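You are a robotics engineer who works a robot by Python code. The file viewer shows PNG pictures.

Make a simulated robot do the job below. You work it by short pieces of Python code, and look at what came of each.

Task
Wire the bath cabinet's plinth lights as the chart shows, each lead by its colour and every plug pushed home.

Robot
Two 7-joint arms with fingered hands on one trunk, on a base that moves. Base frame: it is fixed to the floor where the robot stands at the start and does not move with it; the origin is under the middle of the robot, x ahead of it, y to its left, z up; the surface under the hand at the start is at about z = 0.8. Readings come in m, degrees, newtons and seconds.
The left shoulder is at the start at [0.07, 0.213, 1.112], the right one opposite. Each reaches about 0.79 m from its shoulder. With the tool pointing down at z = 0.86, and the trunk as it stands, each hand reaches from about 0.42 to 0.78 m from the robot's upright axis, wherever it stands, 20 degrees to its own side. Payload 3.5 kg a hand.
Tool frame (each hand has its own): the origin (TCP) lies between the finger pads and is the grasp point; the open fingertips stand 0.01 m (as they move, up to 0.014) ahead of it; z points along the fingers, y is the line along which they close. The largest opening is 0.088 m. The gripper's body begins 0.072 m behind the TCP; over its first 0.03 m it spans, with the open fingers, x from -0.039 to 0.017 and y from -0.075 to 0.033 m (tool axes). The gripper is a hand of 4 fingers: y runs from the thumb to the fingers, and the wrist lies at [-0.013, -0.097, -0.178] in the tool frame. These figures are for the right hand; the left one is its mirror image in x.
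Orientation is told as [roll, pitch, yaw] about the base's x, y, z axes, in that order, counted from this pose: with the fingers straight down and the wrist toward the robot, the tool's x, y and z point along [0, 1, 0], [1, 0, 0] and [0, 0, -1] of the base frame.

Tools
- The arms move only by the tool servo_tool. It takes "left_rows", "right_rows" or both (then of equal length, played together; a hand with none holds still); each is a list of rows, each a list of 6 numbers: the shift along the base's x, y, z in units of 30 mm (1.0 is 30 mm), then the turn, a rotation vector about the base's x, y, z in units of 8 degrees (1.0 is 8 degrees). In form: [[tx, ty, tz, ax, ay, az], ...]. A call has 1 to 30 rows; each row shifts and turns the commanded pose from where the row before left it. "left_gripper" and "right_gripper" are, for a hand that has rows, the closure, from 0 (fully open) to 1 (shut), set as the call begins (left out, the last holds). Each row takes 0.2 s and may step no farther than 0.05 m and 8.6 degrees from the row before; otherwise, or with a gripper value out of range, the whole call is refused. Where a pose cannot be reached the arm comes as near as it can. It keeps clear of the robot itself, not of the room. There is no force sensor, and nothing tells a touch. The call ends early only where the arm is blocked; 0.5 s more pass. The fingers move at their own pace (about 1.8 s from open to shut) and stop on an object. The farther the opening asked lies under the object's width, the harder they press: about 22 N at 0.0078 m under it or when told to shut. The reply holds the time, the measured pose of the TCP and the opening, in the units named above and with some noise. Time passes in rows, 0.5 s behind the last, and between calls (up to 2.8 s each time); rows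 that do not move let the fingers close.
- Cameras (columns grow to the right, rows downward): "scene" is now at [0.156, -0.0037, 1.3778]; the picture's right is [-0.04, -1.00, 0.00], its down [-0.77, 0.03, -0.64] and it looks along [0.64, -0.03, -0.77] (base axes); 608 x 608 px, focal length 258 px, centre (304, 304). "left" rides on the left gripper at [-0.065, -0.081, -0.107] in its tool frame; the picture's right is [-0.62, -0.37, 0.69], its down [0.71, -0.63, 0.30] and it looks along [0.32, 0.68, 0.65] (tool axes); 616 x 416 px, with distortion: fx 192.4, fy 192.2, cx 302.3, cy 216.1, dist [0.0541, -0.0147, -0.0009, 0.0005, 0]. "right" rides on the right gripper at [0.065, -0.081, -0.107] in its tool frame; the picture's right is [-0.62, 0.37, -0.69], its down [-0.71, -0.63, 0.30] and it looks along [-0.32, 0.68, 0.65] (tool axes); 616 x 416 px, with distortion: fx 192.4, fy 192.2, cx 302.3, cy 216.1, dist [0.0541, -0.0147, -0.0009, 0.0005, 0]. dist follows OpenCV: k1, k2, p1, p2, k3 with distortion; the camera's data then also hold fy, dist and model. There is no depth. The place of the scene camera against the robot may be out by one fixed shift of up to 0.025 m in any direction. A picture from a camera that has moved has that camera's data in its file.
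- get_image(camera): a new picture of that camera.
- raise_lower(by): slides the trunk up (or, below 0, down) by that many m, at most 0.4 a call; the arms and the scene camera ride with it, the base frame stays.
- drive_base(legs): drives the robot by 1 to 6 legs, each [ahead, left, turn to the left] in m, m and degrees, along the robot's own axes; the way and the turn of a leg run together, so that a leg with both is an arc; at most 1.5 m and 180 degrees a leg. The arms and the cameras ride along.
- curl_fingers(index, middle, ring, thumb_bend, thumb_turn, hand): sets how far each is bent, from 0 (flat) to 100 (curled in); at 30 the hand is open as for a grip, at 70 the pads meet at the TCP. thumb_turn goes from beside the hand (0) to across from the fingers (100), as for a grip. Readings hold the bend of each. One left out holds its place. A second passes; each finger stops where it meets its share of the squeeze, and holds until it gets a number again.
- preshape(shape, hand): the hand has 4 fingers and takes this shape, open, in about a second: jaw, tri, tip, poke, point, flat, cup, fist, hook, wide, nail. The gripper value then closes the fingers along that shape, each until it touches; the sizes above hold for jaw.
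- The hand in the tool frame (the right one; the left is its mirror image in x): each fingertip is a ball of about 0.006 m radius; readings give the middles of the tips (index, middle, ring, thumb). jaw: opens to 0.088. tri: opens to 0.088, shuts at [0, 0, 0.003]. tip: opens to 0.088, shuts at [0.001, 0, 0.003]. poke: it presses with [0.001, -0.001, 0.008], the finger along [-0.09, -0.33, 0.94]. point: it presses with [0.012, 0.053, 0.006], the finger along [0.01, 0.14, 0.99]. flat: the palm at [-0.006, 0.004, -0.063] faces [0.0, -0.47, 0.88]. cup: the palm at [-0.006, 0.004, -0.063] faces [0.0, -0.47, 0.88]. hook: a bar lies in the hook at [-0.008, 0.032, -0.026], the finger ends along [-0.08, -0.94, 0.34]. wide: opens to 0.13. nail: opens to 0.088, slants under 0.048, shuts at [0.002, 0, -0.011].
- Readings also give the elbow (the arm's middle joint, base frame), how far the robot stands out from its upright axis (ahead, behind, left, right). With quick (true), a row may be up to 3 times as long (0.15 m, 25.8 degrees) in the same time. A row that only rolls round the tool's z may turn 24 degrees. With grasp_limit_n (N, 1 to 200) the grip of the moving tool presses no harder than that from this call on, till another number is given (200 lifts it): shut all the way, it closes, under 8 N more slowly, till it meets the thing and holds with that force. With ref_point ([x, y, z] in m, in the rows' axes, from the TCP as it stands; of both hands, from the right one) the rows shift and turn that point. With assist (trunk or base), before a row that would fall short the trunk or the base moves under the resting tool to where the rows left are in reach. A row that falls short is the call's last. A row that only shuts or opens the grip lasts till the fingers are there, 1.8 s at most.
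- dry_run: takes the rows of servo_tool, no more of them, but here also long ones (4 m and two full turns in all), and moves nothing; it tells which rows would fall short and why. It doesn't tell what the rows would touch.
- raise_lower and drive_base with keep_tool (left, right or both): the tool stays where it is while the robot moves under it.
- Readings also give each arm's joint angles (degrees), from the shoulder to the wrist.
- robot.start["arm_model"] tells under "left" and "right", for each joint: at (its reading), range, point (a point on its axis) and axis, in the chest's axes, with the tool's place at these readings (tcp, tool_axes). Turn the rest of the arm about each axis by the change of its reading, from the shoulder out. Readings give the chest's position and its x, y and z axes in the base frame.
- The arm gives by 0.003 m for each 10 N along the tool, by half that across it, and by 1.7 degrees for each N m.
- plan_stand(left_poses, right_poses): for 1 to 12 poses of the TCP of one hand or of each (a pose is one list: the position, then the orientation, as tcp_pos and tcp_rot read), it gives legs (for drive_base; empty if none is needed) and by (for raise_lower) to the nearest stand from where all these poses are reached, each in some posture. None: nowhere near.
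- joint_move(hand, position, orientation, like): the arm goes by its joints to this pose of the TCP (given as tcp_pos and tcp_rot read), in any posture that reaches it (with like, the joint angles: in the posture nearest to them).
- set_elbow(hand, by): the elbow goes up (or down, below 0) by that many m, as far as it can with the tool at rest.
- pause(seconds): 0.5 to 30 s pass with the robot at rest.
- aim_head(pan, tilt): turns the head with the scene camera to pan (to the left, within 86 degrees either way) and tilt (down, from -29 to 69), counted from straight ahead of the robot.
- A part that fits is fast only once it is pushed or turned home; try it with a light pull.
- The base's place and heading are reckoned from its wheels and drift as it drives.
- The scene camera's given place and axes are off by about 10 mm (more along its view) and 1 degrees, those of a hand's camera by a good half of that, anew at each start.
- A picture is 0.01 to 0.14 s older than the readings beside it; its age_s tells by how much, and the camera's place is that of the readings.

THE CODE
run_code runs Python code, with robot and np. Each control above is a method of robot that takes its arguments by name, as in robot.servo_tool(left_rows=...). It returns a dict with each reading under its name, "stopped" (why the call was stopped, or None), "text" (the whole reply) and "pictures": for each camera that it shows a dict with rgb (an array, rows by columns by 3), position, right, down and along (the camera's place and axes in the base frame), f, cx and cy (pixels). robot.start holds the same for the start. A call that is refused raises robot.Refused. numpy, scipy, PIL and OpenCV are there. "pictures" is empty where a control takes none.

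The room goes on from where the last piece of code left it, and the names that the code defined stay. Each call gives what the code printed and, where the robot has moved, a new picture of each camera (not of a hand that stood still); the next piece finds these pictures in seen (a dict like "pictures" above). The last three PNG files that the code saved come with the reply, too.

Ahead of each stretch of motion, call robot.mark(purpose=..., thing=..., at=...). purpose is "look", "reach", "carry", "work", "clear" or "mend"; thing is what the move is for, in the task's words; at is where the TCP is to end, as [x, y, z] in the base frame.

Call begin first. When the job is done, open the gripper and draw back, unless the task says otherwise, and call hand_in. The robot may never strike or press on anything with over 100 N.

Request:
begin()

```text
The code runs in /workdir/runs/start0.
time: 0.0
left_tcp_pos: [0.5158, 0.226, 1.1569]
left_tcp_rot: [0.1, 0.0, 0.0]
left_width: 0.0875
left_shape: jaw
left_bend: [30.0, 30.0, 30.0, 30.0, 97.0]
left_fingertips: [[-0.0045, 0.0488, 0.0023], [0.0099, 0.0502, 0.003], [0.0225, 0.0498, 0.0003], [-0.0001, -0.0502, 0.0015]]
left_joint angles: [162.7, 31.0, 40.0, 98.7, 56.3, -25.3, -28.1]
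left_elbow: [0.1702, 0.3483, 1.3558]
right_tcp_pos: [0.5226, -0.2039, 1.1182]
right_tcp_rot: [0.0, 0.1, -0.1]
right_width: 0.0875
right_shape: jaw
right_bend: [30.0, 30.0, 30.0, 30.0, 97.0]
right_fingertips: [[0.0048, 0.0482, 0.0023], [-0.0087, 0.0501, 0.0031], [-0.0233, 0.0492, -0.0005], [-0.0002, -0.0497, 0.0015]]
right_joint angles: [169.7, 10.5, 11.2, 106.1, 17.2, -26.5, -7.8]
right_elbow: [0.1496, -0.2603, 1.3946]
trunk travel left (down, up): [-0.675, 0.165]
robot x, y, heading: [0.002, 0.0001, -0.3]
stands out: [0.587, 0.265, 0.426, 0.319]
chest position: [0.0033, 0.0012, 1.1106]
chest axes: [[1.0, 0.0, -0.0026], [0.0, 1.0, -0.0003], [0.0026, 0.0003, 1.0]]
head pan, tilt: [-2.3, 50.1]
at 0 s; pictures: scene, right, left
```

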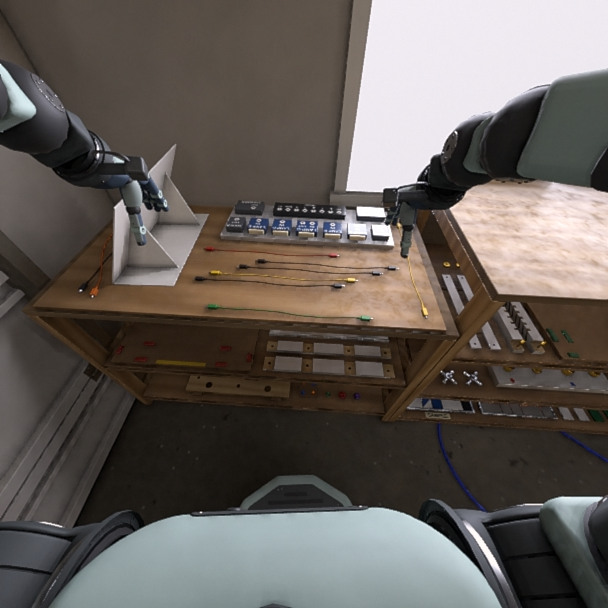

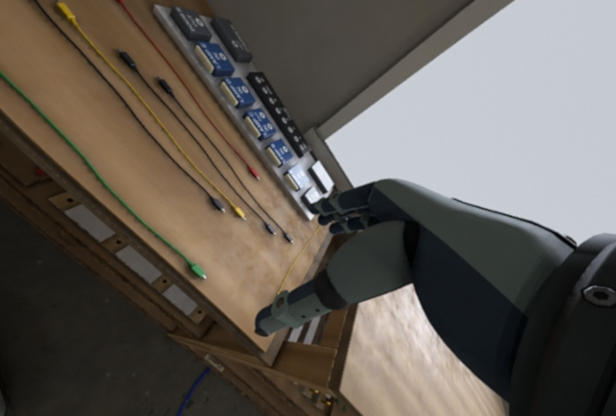

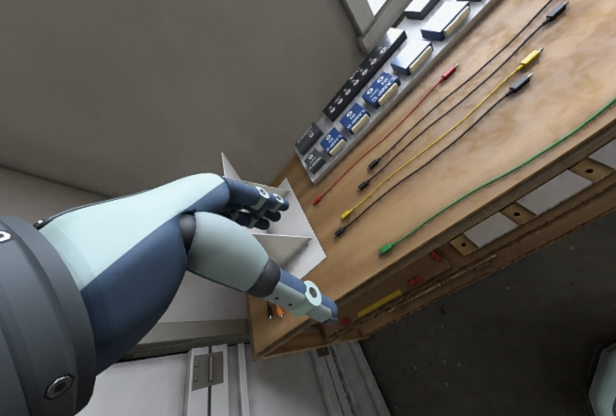

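```python
from PIL import Image
import cv2, json
print(robot.start.keys())
P=robot.start['pictures']
for k,v in P.items():
    print(k,{a:(b if a!='rgb' else b.shape) for a,b in v.items()})
print(robot.start['arm_model'])
def save(rgb,name,box=None,s=1):
    im=Image.fromarray(np.asarray(rgb).astype(np.uint8))
    if box: im=im.crop(box)
    if s!=1: im=im.resize((int(im.width*s),int(im.height*s)),Image.LANCZOS)
    im.save(name)
save(P['scene']['rgb'],'a.png',(60,130,460,350),3.5)
save(P['scene']['rgb'],'b.png',(210,190,410,260),7)
save(P['left']['rgb'],'c.png',(200,0,616,300),3)
```

```text
dict_keys(['stopped', 'text', 'time', 'left_tcp_pos', 'left_tcp_rot', 'left_width', 'left_shape', 'left_bend', 'left_fingertips', 'left_joint angles', 'left_elbow', 'right_tcp_pos', 'right_tcp_rot', 'right_width', 'right_shape', 'right_bend', 'right_fingertips', 'right_joint angles', 'right_elbow', 'trunk travel left (down, up)', 'robot x, y, heading', 'stands out', 'chest position', 'chest axes', 'head pan, tilt', 'pictures', 'arm_model'])
scene {'position': array([ 0.156 , -0.0037,  1.3778]), 'right': array([-4.000e-02, -9.992e-01,  4.000e-04]), 'down': array([-0.7685,  0.0305, -0.6391]), 'along': array([ 0.6385, -0.0258, -0.7691]), 'f': 257.5, 'cx': 304.0, 'cy': 304.0, 'age_s': 0.025, 'rgb': (608, 608, 3)}
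right {'position': array([ 0.4426, -0.1378,  1.225 ]), 'right': array([ 0.3685, -0.6197,  0.693 ]), 'down': array([-0.6316, -0.7139, -0.3023]), 'along': array([ 0.682 , -0.3263, -0.6544]), 'f': 192.4, 'cx': 302.3, 'cy': 216.1, 'fy': 192.2, 'dist': array([ 0.0541, -0.0147, -0.0009,  0.0005,  0.    ]), 'model': 'radial', 'age_s': 0.035, 'rgb': (416, 616, 3)}
left {'position': array([0.4343, 0.1623, 1.2643]), 'right': array([-0.3693, -0.6196, -0.6926]), 'down': array([-0.6294,  0.7151, -0.3041]), 'along': array([ 0.6836,  0.3237, -0.6542]), 'f': 192.4, 'cx': 302.3, 'cy': 216.1, 'fy': 192.2, 'dist': array([ 0.0541, -0.0147, -0.0009,  0.0005,  0.    ]), 'model': 'radial', 'age_s': 0.038, 'rgb': (416, 616, 3)}
{'left': {'at': [162.66, 30.96, 39.96, 98.71, 56.27, -25.3, -28.06], 'range': [[-66.0, 170.0], [-23.0, 147.0], [-147.0, 147.0], [2.0, 144.0], [-84.0, 84.0], [-115.0, 115.0], [-172.0, 172.0]], 'point': [[0.0671, 0.1451, 0.0004], [0.0671, 0.2126, 0.0004], [0.0896, 0.2581, 0.0729], [0.1659, 0.3484, 0.2448], [0.3501, 0.2227, 0.2606], [0.4114, 0.2373, 0.225], [0.4447, 0.2373, 0.1813]], 'axis': [[0.0, -1.0, -0.0003], [-0.9553, -0.0001, 0.2955], [-0.2534, -0.5142, -0.8194], [0.4971, 0.6574, -0.5663], [0.3762, 0.4248, 0.8234], [0.3743, -0.8826, 0.2844], [-0.6055, -0.0003, 0.7959]], 'slides': [False, False, False, False, False, False, False], 'tcp': [0.5091, 0.2248, 0.0477], 'tool_axes': [[0.0002, 1.0, 0.0005], [1.0, -0.0002, 0.0046], [0.0046, 0.0005, -1.0]]}, 'right': {'at': [169.69, 10.5, 11.24, 106.11, 17.2, -26.47, -7.84], 'range': [[-66.0, 170.0], [-23.0, 147.0], [-147.0, 147.0], [2.0, 144.0], [-84.0, 84.0], [-115.0, 115.0], [-172.0, 172.0]], 'point': [[0.0671, -0.1457, 0.0003], [0.0671, -0.2132, 0.0003], [0.0825, -0.2294, 0.086], [0.1464, -0.2615, 0.2819], [0.3553, -0.213,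 0.2188], [0.4199, -0.2174, 0.1866], [0.4531, -0.2174, 0.1428]], 'axis': [[0.0, -1.0, -0.0003], [0.9843, 0.0001, -0.1764], [0.1735, -0.1825, 0.9678], [-0.1603, 0.9643, 0.2106], [-0.4362, 0.1222, -0.8915], [-0.1086, -0.9906, -0.0826], [0.6052, 0.0, -0.7961]], 'slides': [False, False, False, False, False, False, False], 'tcp': [0.5175, -0.2048, 0.0091], 'tool_axes': [[0.0, 1.0, 0.0001], [1.0, 0.0, 0.0042], [0.0042, 0.0001, -1.0]]}}
at 0 s; pictures: a.png, b.png, c.png
```

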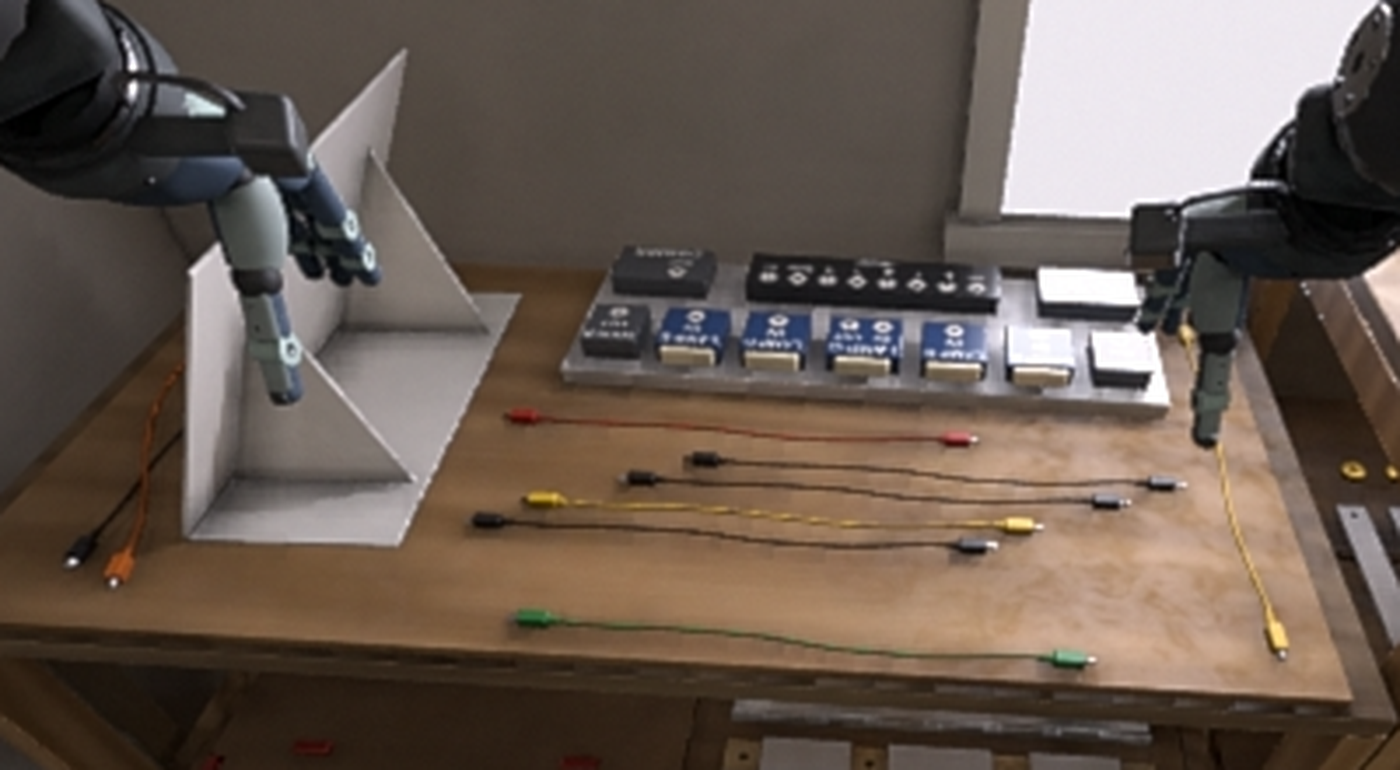

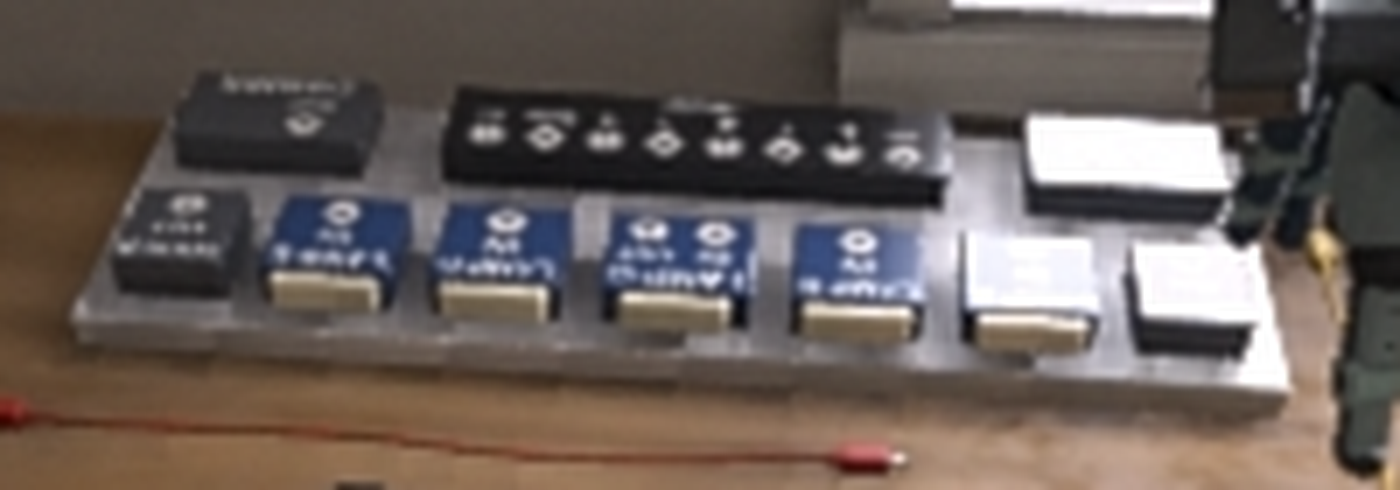

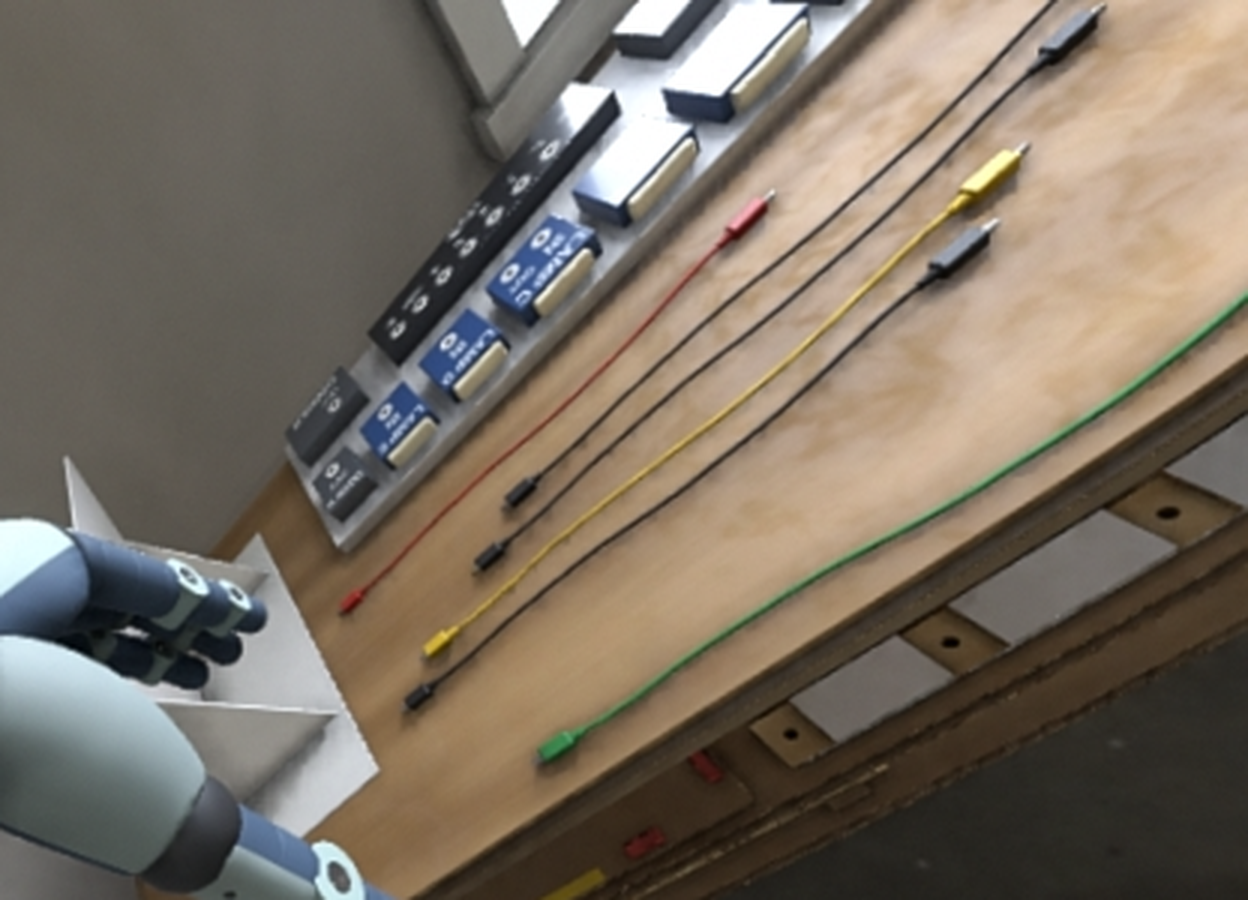

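```python
from scipy.spatial.transform import Rotation as Rot
def ray(c,u,v):
    fx=c['f']; fy=c.get('fy',fx)
    if 'dist' in c:
        K=np.array([[fx,0,c['cx']],[0,fy,c['cy']],[0,0,1.]])
        p=cv2.undistortPointsIter(np.array([[[u,v]]],float),K,np.array(c['dist'],float),None,None,(3,50,1e-9))[0,0]
    else: p=[(u-c['cx'])/fx,(v-c['cy'])/fy]
    d=p[0]*np.array(c['right'])+p[1]*np.array(c['down'])+np.array(c['along'])
    return np.array(c['position'],float),d/np.linalg.norm(d)
def onz(c,u,v,z):
    o,d=ray(c,u,v); return o+d*(z-o[2])/d[2]
def proj(c,X):
    X=np.atleast_2d(X)-np.array(c['position'])
    x=X@np.array(c['right']);y=X@np.array(c['down']);z=X@np.array(c['along'])
    x=x/z;y=y/z
    if 'dist' in c:
        k1,k2,p1,p2,k3=c['dist'];r2=x*x+y*y;f=1+k1*r2+k2*r2**2+k3*r2**3
        x,y=x*f+2*p1*x*y+p2*(r2+2*x*x),y*f+p1*(r2+2*y*y)+2*p2*x*y
    return np.stack([x*c['f']+c['cx'],y*c.get('fy',c['f'])+c['cy']],-1).squeeze()
def tri(obs):
    A=np.zeros((3,3));b=np.zeros(3)
    for c,u,v in obs:
        o,d=ray(c,u,v);M=np.eye(3)-np.outer(d,d);A+=M;b+=M@o
    X=np.linalg.solve(A,b)
    return X,[np.round(proj(c,X)-[u,v],1) for c,u,v in obs]
np.set_printoptions(precision=4,suppress=True,linewidth=150)
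S,L,R_=P['scene'],P['left'],P['right']
def a2(u,v): return (60+u/3.5-.5,130+v/3.5-.5)
def c2(u,v): return (200+u/3-.5,v/3-.5)
print('green L',tri([(S,*a2(533,618)),(L,*c2(557,746))]))
print('green R',tri([(S,*a2(1070,658)),(R_,197,270)]))
print('red R',tri([(S,*a2(957,438)),(L,*c2(746,217)),(R_,253,173)]))
print('yel R',tri([(S,*a2(1018,524)),(L,*c2(992,175)),(R_,238,211)]))
print('yel L',tri([(S,*a2(543,499)),(L,*c2(439,641)),(R_,66,12)]))
print('stand top far',tri([(S,*a2(405,48)),(L,*c2(66,457))]))
print('stand base',tri([(S,*a2(521,294)),(L,*c2(259,534))]))
print('stand base',tri([(S,*a2(400,545)),(L,*c2(379,769))]))
for n,p in dict(standnl=(188,540),blk=(80,552),org=(120,567),tabfl=(0,625),tabfr=(1350,698),boardl=(563,385),boardr=(1168,418),tabback=(540,265)).items():
    print(n,onz(S,*a2(*p),0.8))
print(onz(S,25,310,0.8))
save(S['rgb'],'a.png',(0,0,304,608),2.5)
save(R_['rgb'],'b.png',(100,0,400,300),4)
```

```text
green L (array([0.6263, 0.2406, 0.813 ]), [array([-0.8,  0.4]), array([ 0.3, -1. ])])
green R (array([ 0.5569, -0.1946,  0.827 ]), [array([4.4, 0.8]), array([-3.5, -5.4])])
red R (array([ 0.8407, -0.1378,  0.8145]), [array([ 2.4, -0.8]), array([0.9, 3.4]), array([-0.1, -2.5])])
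yel R (array([ 0.711 , -0.1774,  0.8223]), [array([ 3.2, -0.4]), array([0.1, 2.7]), array([-1.2, -3.1])])
yel L (array([0.759 , 0.2546, 0.8225]), [array([-0.9, -0.3]), array([2.5, 1.5]), array([ 4.1, -1.5])])
stand top far (array([0.9894, 0.3375, 1.1145]), [array([-4., -3.]), array([ 4.2, -0.9])])
stand base (array([1.2794, 0.3999, 0.7214]), [array([ 0.3, -1.2]), array([0.6, 1. ])])
stand base (array([0.7394, 0.3926, 0.7865]), [array([-2. ,  0.4]), array([ 0.9, -1.6])])
standnl [0.7412 0.5684 0.8   ]
blk [0.73   0.6571 0.8   ]
org [0.7104 0.6132 0.8   ]
tabfl [0.6484 0.6807 0.8   ]
tabfr [ 0.5331 -0.4007  0.8   ]
boardl [0.9566 0.2724 0.8   ]
boardr [ 0.877  -0.3496  0.8   ]
tabback [1.2005 0.3409 0.8   ]
[0.645  0.7753 0.8   ]
at 0 s; pictures: a.png, b.png
```

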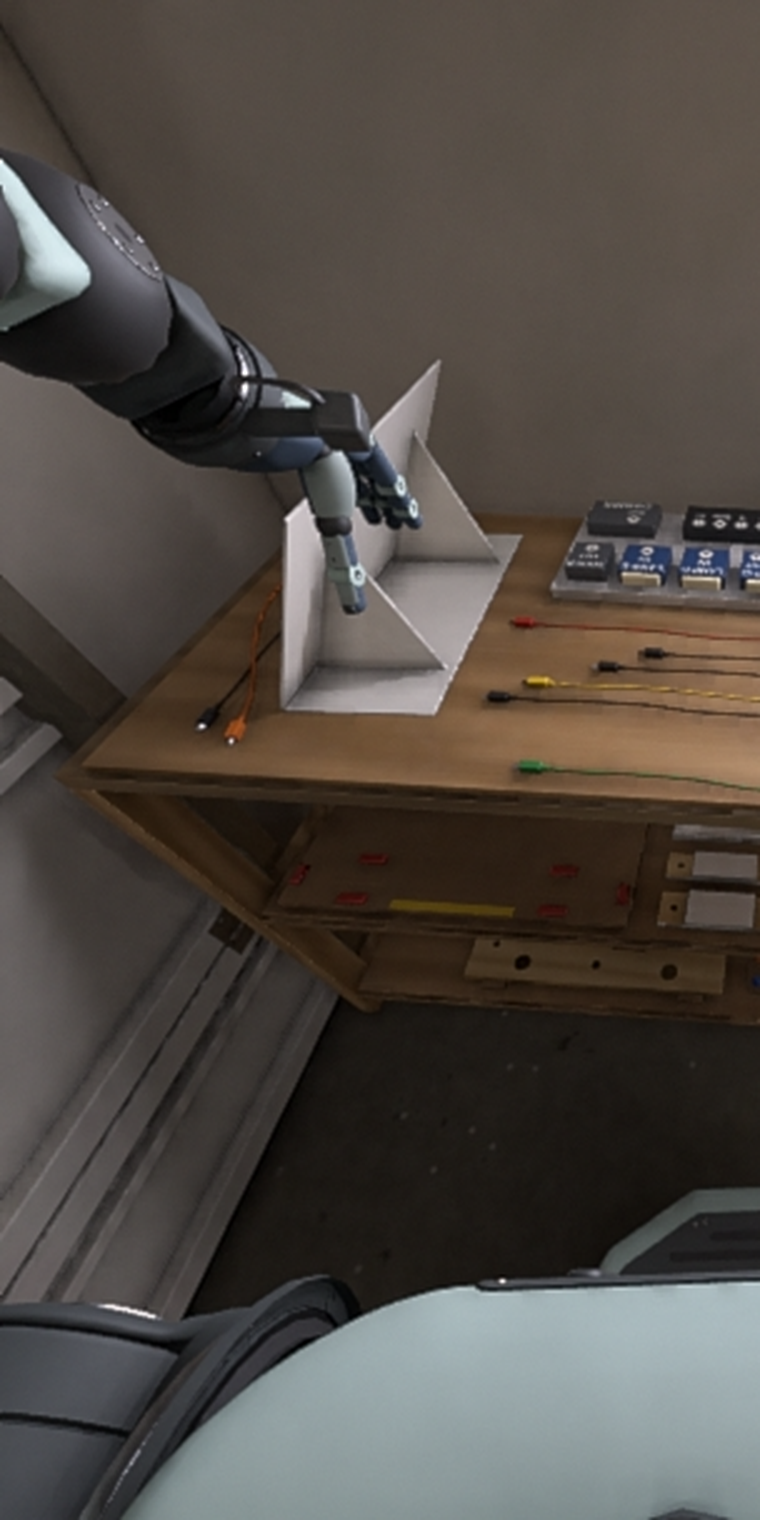

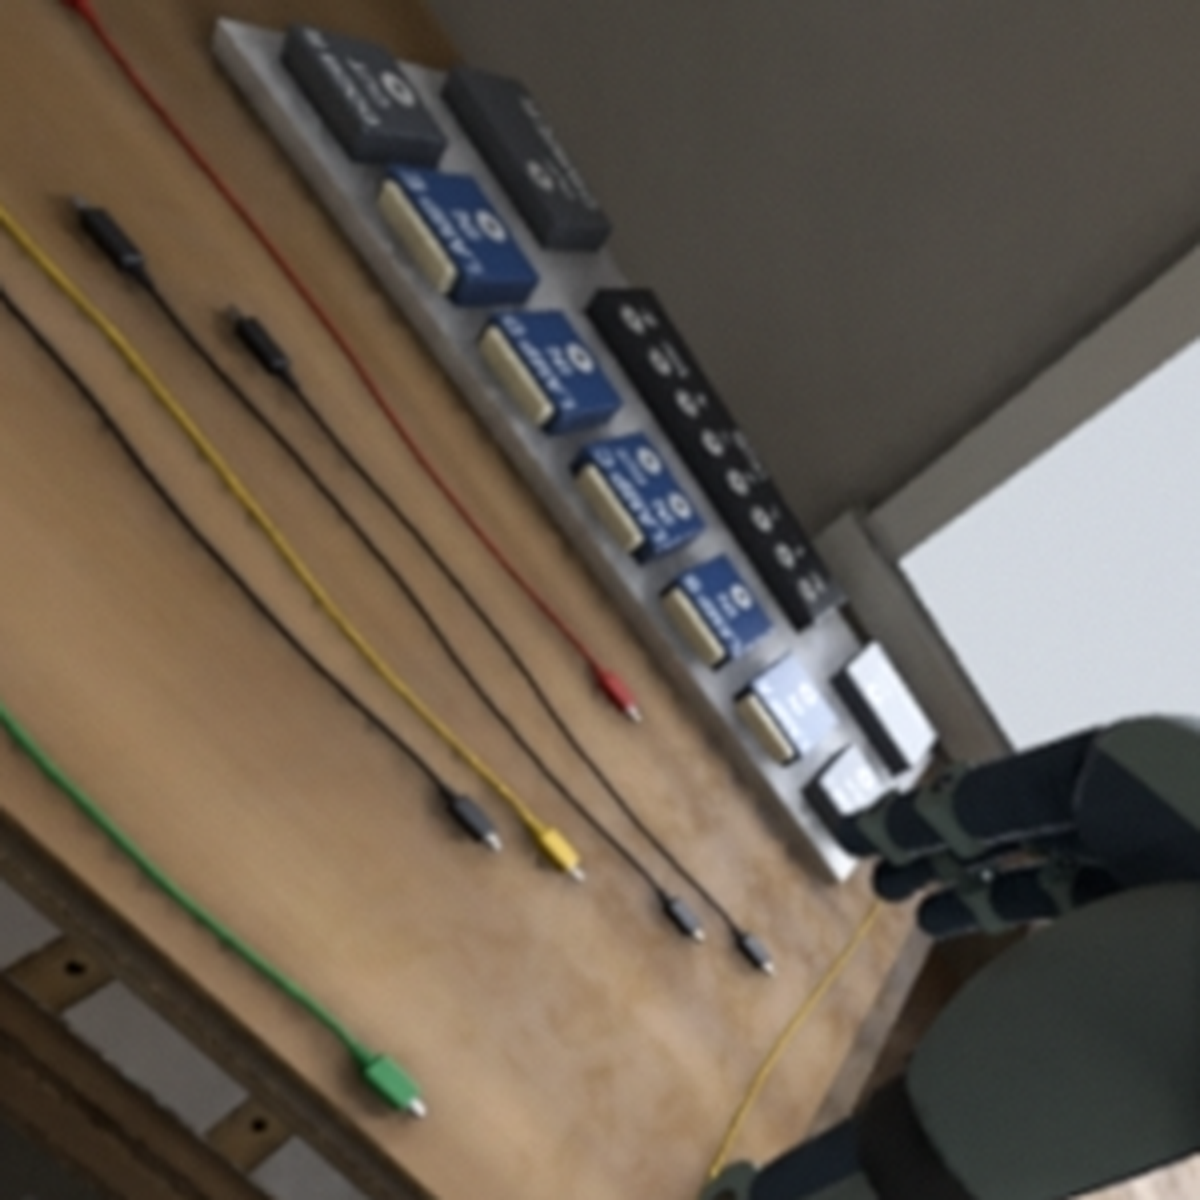

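```python
for p in [(136,396),(74,528),(140,404),(385,420)]:
    print(p,onz(S,*p,0.0))
z=0.81
for n,p in dict(standnl=(188,540),standnr=(400,545),standfr=(521,294),innerfar=(345,328),innernear=(238,476),tabfl=(0,625),tabfr=(1350,698)).items():
    print(n,onz(S,*a2(*p),z))
print('tab left edge',onz(S,32,306,z),onz(S,110,219,z))
def onplane(c,u,v,p0,n):
    o,d=ray(c,u,v); return o+d*(np.dot(np.array(p0)-o,n)/np.dot(d,n))
b=onz(S,*a2(188,540),z)
print('near top', onplane(S,*a2(190,272),b,[1,0,0]))
b2=onz(S,*a2(521,294),z)
print('far top', onplane(S,*a2(405,48),b2,[1,0,0]))
r=robot.get_image(camera='left'); print(r.keys())
```

```text
(136, 396) [0.6946 0.876  0.    ]
(74, 528) [0.1619 0.9248 0.    ]
(140, 404) [0.6509 0.8391 0.    ]
(385, 420) [ 0.5207 -0.4292  0.    ]
standnl [0.7311 0.5585 0.81  ]
standnr [0.7176 0.3713 0.81  ]
standfr [1.1187 0.3451 0.81  ]
innerfar [1.0567 0.5262 0.81  ]
innernear [0.814  0.5478 0.81  ]
tabfl [0.6399 0.6689 0.81  ]
tabfr [ 0.5266 -0.3938  0.81  ]
tab left edge [0.6507 0.7514 0.81  ] [1.0938 0.7252 0.81  ]
near top [0.7311 0.4175 1.0598]
far top [1.1187 0.381  1.0647]
dict_keys(['stopped', 'text', 'taken', 'pictures'])
at 0 s; pictures: none, as the robot has not moved
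```

```python
from scipy.optimize import least_squares, minimize
AM=robot.start['arm_model']
R0=np.array([[0,1,0],[1,0,0],[0,0,-1.]]).T
def rpy2R(r): return Rot.from_euler('xyz',r,degrees=True).as_matrix()@R0
def R2rpy(R): return Rot.from_matrix(R@R0.T).as_euler('xyz',degrees=True)
def rod(a,t):
    K=np.array([[0,-a[2],a[1]],[a[2],0,-a[0]],[-a[1],a[0],0]]);return np.eye(3)+np.sin(t)*K+(1-np.cos(t))*K@K
_A={h:(np.array(AM[h]['at']),np.array(AM[h]['point']),np.array([np.array(a)/np.linalg.norm(a) for a in AM[h]['axis']]),np.array(AM[h]['tcp']),Rot.from_matrix(np.array(AM[h]['tool_axes']).T).as_matrix(),np.array(AM[h]['range'])) for h in AM}
def fk(h,q,full=False):
    at,pts,ax,tcp,TR,rg=_A[h]
    R=np.eye(3);t=np.zeros(3);js=[];axs=[]
    for i in range(7):
        js.append(R@pts[i]+t);axs.append(R@ax[i])
        Ri=rod(ax[i],np.radians(q[i]-at[i]));ti=pts[i]-Ri@pts[i]
        t=R@ti+t;R=R@Ri
    if full: return R@tcp+t,R@TR,np.array(js),np.array(axs)
    return R@tcp+t,R@TR
def chestT(x,y,hd,z):
    Rz=Rot.from_euler('z',hd,degrees=True).as_matrix()
    return np.array([x,y,z]),Rz
def ik(h,p,R,ch,q0=None,wq=0.0005,margin=3):
    at,pts,ax,tcp,TR,rg=_A[h]
    cp,cR=ch; pl=cR.T@(np.array(p)-cp); Rl=cR.T@R
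    q0=np.clip(at if q0 is None else np.array(q0,float),rg[:,0]+margin+.1,rg[:,1]-margin-.1)
    def f(q):
        a,B=fk(h,q)
        return np.r_[(a-pl)*100,Rot.from_matrix(B@Rl.T).as_rotvec()*15,(q-q0)*wq]
    def J(q):
        a,B,js,axs=fk(h,q,True)
        return np.vstack([np.cross(axs,a-js).T*100*np.pi/180,axs.T*15*np.pi/180,np.eye(7)*wq])
    s=least_squares(f,q0,J,bounds=(rg[:,0]+margin,rg[:,1]-margin),max_nfev=60)
    e=f(s.x);return s.x,np.linalg.norm(e[:3])/100,np.degrees(np.linalg.norm(e[3:6])/15)
CAMT={'left':(np.array([-0.065,-0.081,-0.107]),None),'right':(np.array([0.065,-0.081,-0.107]),None)}
for h in ('left','right'):
    Rt=rpy2R(robot.start[h+'_tcp_rot']);c=P[h]
    CAMT[h]=(Rt.T@(c['position']-np.array(robot.start[h+'_tcp_pos'])),Rt.T@np.array([c['right'],c['down'],c['along']]).T)
    print(CAMT[h])
def camat(h,p,R):
    c=dict(P[h]);c['position']=np.array(p)+R@CAMT[h][0];M=R@CAMT[h][1]
    c['right'],c['down'],c['along']=M.T;return c
for z in (0.1,0.2,0.3,0.4): print(z,onz(S,298,474,z),onz(S,240,505,z))
print(robot.plan_stand(right_poses=[[1.03,-0.1,0.87,0,0,0]]))
```

```text
(array([-0.0635, -0.0815, -0.1075]), array([[-0.6208,  0.7146,  0.3226],
       [-0.3693, -0.6294,  0.6836],
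       [ 0.6915,  0.3053,  0.6548]]))
(array([ 0.066 , -0.0803, -0.1067]), array([[-0.6191, -0.715 , -0.3251],
       [ 0.3684, -0.6298,  0.6837],
       [-0.6936,  0.3034,  0.6532]]))
0.1 [0.2977 0.0152 0.1   ] [0.2049 0.2445 0.1   ]
0.2 [0.2866 0.0137 0.2   ] [0.2011 0.2251 0.2   ]
0.3 [0.2755 0.0122 0.3   ] [0.1973 0.2057 0.3   ]
0.4 [0.2644 0.0108 0.4   ] [0.1934 0.1863 0.4   ]
{'stopped': None, 'text': 'legs: [[0.225, -0.075, 0.0], [0.0, 0.0, 60.0]]\nby: 0.0', 'legs': [[0.225, -0.075, 0.0], [0.0, 0.0, 60.0]], 'by': 0.0, 'pictures': {}}
at 0 s; pictures: scene
```

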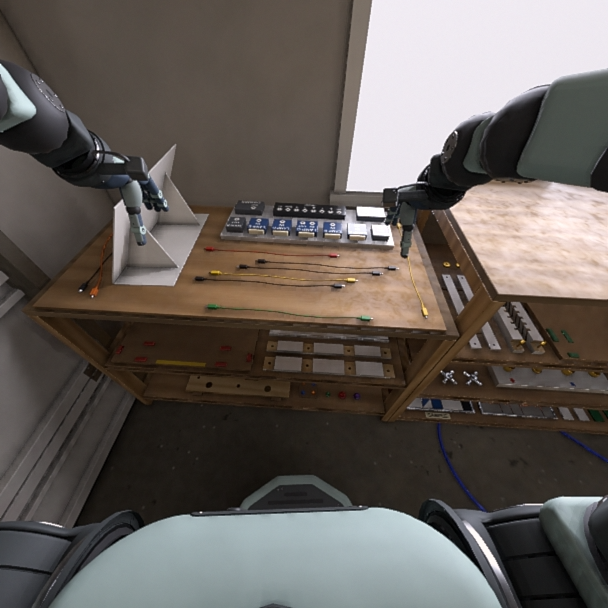

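```python
def b2(u,v): return (210+u/7-.5,190+v/7-.5)
def r2(u,v): return (100+u/4-.5,v/4-.5)
print('C IN',tri([(S,*b2(716,233)),(L,*c2(542,238)),(R_,*r2(680,506))]))
print('D IN',tri([(S,*b2(509,220)),(L,*c2(449,341)),(R_,*r2(580,358))]))
print('E IN',tri([(S,*b2(343,213)),(L,*c2(386,411)),(R_,*r2(490,227))]))
print('hub8',tri([(S,*b2(487,132)),(L,*c2(398,329)),(R_,*r2(633,319))]))
for n,p in dict(h8=(487,132),h1=(903,156),ul=(302,124),dl=(188,204),E=(343,213),D=(509,220),Co=(650,230),Ci=(716,233),B=(858,241)).items():
    print(n,onz(S,*b2(*p),0.85))
# chart model
cb0=np.array([0.731,0.558,0.815]);cb1=np.array([1.12,0.53,0.815]);ct0=np.array([0.72,0.415,1.06]);ct1=ct0+cb1-cb0
grid=np.array([cb0+(cb1-cb0)*a+(ct0-cb0)*b for a in np.linspace(.05,.95,5) for b in np.linspace(.05,.95,4)])
eu=(cb1-cb0)/np.linalg.norm(cb1-cb0);ev=(ct0-cb0)/np.linalg.norm(ct0-cb0);nn=np.cross(ev,eu);print(nn)
# free picture region of left cam (hand occludes lower left)
from matplotlib.path import Path
```

```text
C IN (array([ 0.9852, -0.0708,  0.8506]), [array([ 1.5, -1.9]), array([1., 3.]), array([-0.4, -1. ])])
D IN (array([0.9984, 0.0408, 0.8522]), [array([ 0.3, -1.8]), array([1.6, 2.4]), array([ 0.5, -0.5])])
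E IN (array([1.0065, 0.1296, 0.8539]), [array([-0.2, -1.9]), array([2.1, 2.2]), array([ 1.1, -0.4])])
hub8 (array([1.0874, 0.0542, 0.8534]), [array([ 0.3, -2.3]), array([1.9, 2.5]), array([ 0.4, -0.5])])
h8 [1.0769 0.0555 0.85  ]
h1 [ 1.0435 -0.1704  0.85  ]
ul [1.0893 0.158  0.85  ]
dl [1.0118 0.2109 0.85  ]
E [1.0002 0.1289 0.85  ]
D [0.9902 0.0421 0.85  ]
Co [ 0.9782 -0.0308  0.85  ]
Ci [ 0.9741 -0.0647  0.85  ]
B [ 0.964  -0.1372  0.85  ]
[0.062  0.8608 0.5052]
Traceback (most recent call last):
  File "code5", line 15, in <module>
    from matplotlib.path import Path
ModuleNotFoundError: No module named 'matplotlib'
at 0 s; pictures: none, as the robot has not moved
```

```python
maskL=np.ones((416,616),np.uint8)
cv2.fillPoly(maskL,[np.array([(0,210),(60,222),(130,192),(225,170),(292,195),(280,235),(285,270),(325,285),(342,318),(325,328),(260,298),(185,275),(150,330),(100,380),(98,416),(0,416)])],0)
maskL[:3]=0;maskL[-3:]=0;maskL[:,:3]=0;maskL[:,-3:]=0
dL=cv2.distanceTransform(maskL,cv2.DIST_L2,5)-cv2.distanceTransform(1-maskL,cv2.DIST_L2,5)
def chartscore(p,R):
    c=camat('left',p,R)
    zz=(grid-c['position'])@c['along']
    if zz.min()<0.03: return -1000+zz.min()*100
    uv=proj(c,grid);du=(proj(c,grid+eu*0.001)-uv);dv=(proj(c,grid+ev*0.001)-uv)
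    Js=np.stack([du,dv],-1);sv=np.linalg.svd(Js,compute_uv=False)[:,1]
    uc=np.clip(uv,0,[615,415]);d=dL[uc[:,1].astype(int),uc[:,0].astype(int)]-np.linalg.norm(uv-uc,axis=1)
    pen=np.minimum(d-5,0).sum()*0.01
    cl=min((c['position']-cb0)@nn,(p-cb0)@nn)
    return sv.min()+0.5*sv.mean()+pen+min(cl-0.12,0)*20
rng=np.random.default_rng(0)
def search(ch,n=6):
    best=[]
    for t in range(n):
        x0=np.array([0.75,0.62,1.15,0,-20,-60.])+rng.normal(size=6)*[.03,.03,.03,15,15,25]
        q,e,ea=ik('left',x0[:3],rpy2R(x0[3:]),ch)
        rg=_A['left'][5]
        def f(q):
            a,B,js,_=fk('left',q,True);p=ch[1]@a+ch[0];R=ch[1]@B;js=js@ch[1].T+ch[0]
            return -chartscore(p,R)+np.maximum(rg[:,0]+8-q,0).sum()+np.maximum(q-rg[:,1]+8,0).sum()+max(max(js[:,1].max(),p[1])-0.72,0)*20+max(25-q[3],0)*.1
        s=minimize(f,q,method='Powell',options=dict(maxfev=1200,xtol=.5,ftol=1e-3))
        a,B=fk('left',s.x);best.append((-s.fun,ch[1]@a+ch[0],R2rpy(ch[1]@B),s.x))
    best.sort(key=lambda b:-b[0]);return best
import time
for st in [(0.24,0.05,-6),(0.25,0.15,-20),(0.25,0.1,-40),(0.27,0.3,-6)]:
    t=time.time();b=search(chestT(*st,1.11),4)
    print(st,time.time()-t)
    for k in b[:3]: print('  ',round(k[0],3),k[1].round(3),k[2].round(0),k[3].round(0))
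```

```text
(0.24, 0.05, -6) 1.420015811920166
   0.693 [0.773 0.453 1.226] [  51.   24. -128.] [ 149.   54.   21.   41.  -54. -106. -114.]
   0.396 [0.799 0.556 1.096] [ 15. -23. -66.] [134.  64.  25.  34.  -4. -88. -98.]
   0.375 [0.794 0.545 1.15 ] [  4. -28. -55.] [133.  63.  32.  27. -11. -92. -75.]
(0.25, 0.15, -20) 0.6587100028991699
   0.564 [0.801 0.603 1.079] [-28.  45.  47.] [ 138.   50.  -25.   25.   70. -100.  -38.]
   0.424 [0.851 0.522 1.216] [ 12.  -7. -80.] [ 155.   50.    0.   30.   -0. -102.  -94.]
   0.423 [0.799 0.638 1.111] [ -5.  10. -12.] [ 157.   50.   -8.   33.   75.  -67. -110.]
(0.25, 0.1, -40) 1.1470656394958496
   0.397 [0.804 0.592 1.098] [  5.  39. -28.] [ 158.   53.  -68.   31.   47.  -91. -115.]
   0.371 [0.765 0.595 1.116] [  4.  48. -33.] [ 152.   51.  -75.   32.   64.  -96. -140.]
   0.311 [0.803 0.515 1.329] [ 9.  0. 56.] [162.  22. -76.  39.  51. -79. -33.]
(0.27, 0.3, -6) 0.9636898040771484
   0.99 [0.829 0.49  1.201] [  30.    9. -142.] [ 144.   25.   26.   50.   25. -101. -163.]
   0.419 [0.859 0.595 1.147] [ 12.  -3. -38.] [159.  43.  29.  82.  43. -35. -81.]
   0.409 [0.843 0.617 1.149] [ 11.  -4. -42.] [151.  53.  49.  77.  64. -31. -99.]
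at 0 s; pictures: none, as the robot has not moved
```

```python
from scipy.optimize import differential_evolution
import os; print(os.cpu_count())
def search2(ch,seed=0,it=60):
    rg=_A['left'][5]
    def f(q):
        a,B,js,_=fk('left',q,True);p=ch[1]@a+ch[0];R=ch[1]@B;js=js@ch[1].T+ch[0]
        return -chartscore(p,R)+max(max(js[:,1].max(),p[1])-0.72,0)*20+0.0006*np.abs(q-_A['left'][0]).sum()
    bd=[(100,165),(-5,80),(-80,80),(20,110),(-78,78),(-108,108),(-165,165)]
    s=differential_evolution(f,bd,seed=seed,maxiter=it,popsize=14,polish=False,tol=1e-4,mutation=(0.4,0.9),recombination=0.9)
    a,B=fk('left',s.x);p=ch[1]@a+ch[0];R=ch[1]@B
    return chartscore(p,R),p,R2rpy(R),s.x
for st in [(0.25,0.1,-10),(0.26,0.2,-10),(0.26,0.2,-30),(0.27,0.3,-20)]:
    for sd in (0,1):
        t=time.time();k=search2(chestT(*st,1.11),sd,70)
        print(st,round(time.time()-t),round(k[0],3),k[1].round(3),k[2].round(0),k[3].round(0),camat('left',k[1],rpy2R(k[2]))['position'])
```

```text
2
(0.25, 0.1, -10) 3 1.098 [0.821 0.499 1.142] [  59.   39. -149.] [ 148.   59.    7.   46.  -44.  -99. -165.] [0.8106 0.6387 1.1936]
(0.25, 0.1, -10) 3 0.629 [0.775 0.596 0.982] [-52.  44.  33.] [141.  68.  14.  43.  56. -67. -25.] [0.7694 0.6457 1.1227]
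(0.26, 0.2, -10) 3 0.667 [0.789 0.59  0.991] [-50.  48.  32.] [147.  76.  35.  68.  72. -42. -16.] [0.7949 0.643  1.1304]
(0.26, 0.2, -10) 4 1.127 [0.852 0.495 1.145] [  35.    5. -138.] [ 135.   43.   24.   40.   -6. -107. -145.] [0.8338 0.6314 1.2027]
(0.26, 0.2, -30) 3 0.689 [0.826 0.589 1.041] [-38.  57.  37.] [162.  59. -35.  43.  65. -91. -28.] [0.865  0.6378 1.1767]
(0.26, 0.2, -30) 3 0.689 [0.824 0.589 1.041] [-38.  57.  37.] [165.  59. -35.  44.  65. -89. -27.] [0.8621 0.6383 1.1769]
(0.27, 0.3, -20) 3 1.158 [0.901 0.482 1.162] [  28.   -4. -134.] [ 133.   45.   32.   38.  -14. -106. -116.] [0.8841 0.6171 1.2217]
(0.27, 0.3, -20) 4 1.152 [0.887 0.486 1.155] [  30.   -2. -135.] [ 145.   44.   19.   51.    8.  -99. -142.] [0.8702 0.623  1.2129]
at 0 s; pictures: none, as the robot has not moved
```

```python
LOG=[]
def show(r):
    global last
    last=r
    print('stopped:',r.get('stopped'))
    for k in ['time','left_tcp_pos','left_tcp_rot','left_width','left_joint angles','right_tcp_pos','right_tcp_rot','right_width','right_joint angles','robot x, y, heading','chest position','stands out']:
        if k in r: print(' ',k,r[k])
robot.mark(purpose='look',thing='chart',at=[0.80,0.28,1.157])
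r=robot.drive_base(legs=[[0.24,0.17,-10]])
show(r); print(r['text'])
```

```text
stopped: None
  time 2.5
  left_tcp_pos [0.7992, 0.2796, 1.1547]
  left_tcp_rot [0.0, 0.2, -10.0]
  left_width 0.0875
  left_joint angles [162.6, 30.9, 39.9, 98.6, 56.3, -25.4, -28.1]
  right_tcp_pos [0.7337, -0.1456, 1.1168]
  right_tcp_rot [0.0, 0.2, -9.7]
  right_width 0.0875
  right_joint angles [169.6, 10.5, 11.2, 106.0, 17.2, -26.6, -7.9]
  robot x, y, heading [0.254, 0.1458, -9.8]
  chest position [0.2567, 0.145, 1.1116]
  stands out [0.588, 0.265, 0.427, 0.318]
time: 2.5
left_tcp_pos: [0.7992, 0.2796, 1.1547]
left_tcp_rot: [0.0, 0.2, -10.0]
left_width: 0.0875
left_shape: jaw
left_bend: [30.0, 30.0, 30.0, 30.0, 97.0]
left_fingertips: [[-0.0045, 0.0488, 0.0023], [0.0099, 0.0502, 0.003], [0.0225, 0.0498, 0.0003], [-0.0001, -0.0502, 0.0015]]
left_joint angles: [162.6, 30.9, 39.9, 98.6, 56.3, -25.4, -28.1]
left_elbow: [0.4793, 0.4566, 1.3533]
right_tcp_pos: [0.7337, -0.1456, 1.1168]
right_tcp_rot: [0.0, 0.2, -9.7]
right_width: 0.0875
right_shape: jaw
right_bend: [30.0, 30.0, 30.0, 30.0, 97.0]
right_fingertips: [[0.0048, 0.0482, 0.0023], [-0.0087, 0.0501, 0.0031], [-0.0233, 0.0492, -0.0005], [-0.0002, -0.0497, 0.0015]]
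right_joint angles: [169.6, 10.5, 11.2, 106.0, 17.2, -26.6, -7.9]
right_elbow: [0.3518, -0.1374, 1.394]
trunk travel left (down, up): [-0.675, 0.165]
robot x, y, heading: [0.254, 0.1458, -9.8]
stands out: [0.588, 0.265, 0.427, 0.318]
chest position: [0.2567, 0.145, 1.1116]
chest axes: [[0.9853, -0.1709, -0.0036], [0.1709, 0.9853, -0.0007], [0.0037, 0.0001, 1.0]]
head pan, tilt: [-2.3, 50.1]
at 2 s; pictures: scene, right, left
```

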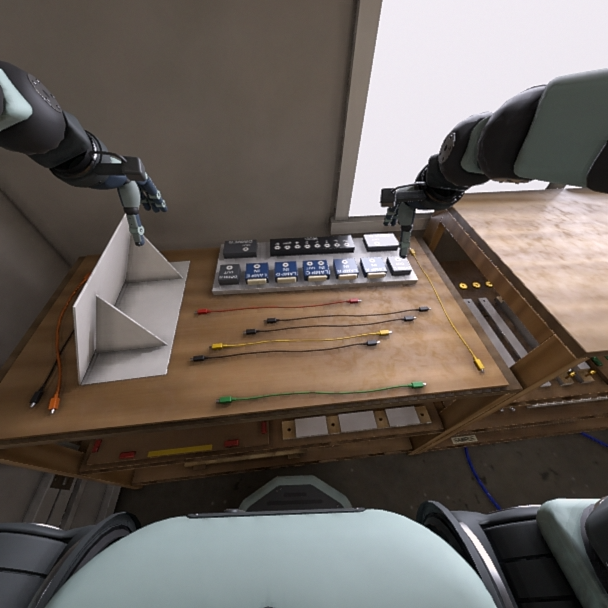

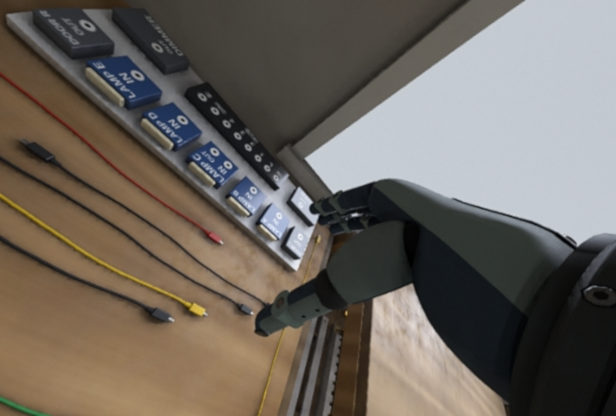

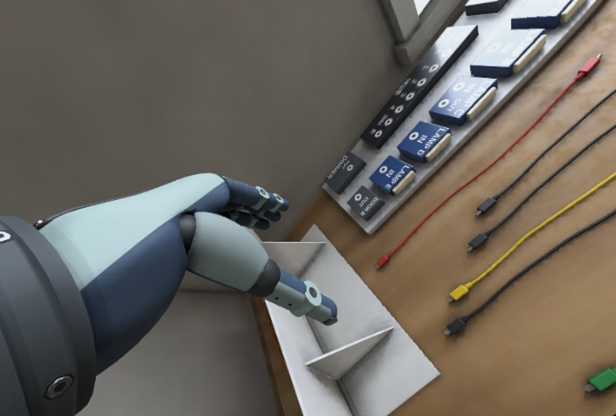

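```python
V={'0':dict(P),'1':dict(seen)}
S1,L1,R1=seen['scene'],seen['left'],seen['right']
save(S1['rgb'],'a.png',(0,190,260,450),4.5)
save(S1['rgb'],'b.png',(190,220,450,420),5)
save(R1['rgb'],'c.png',(0,0,340,340),4)
```

```text
at 2 s; pictures: a.png, b.png, c.png
```

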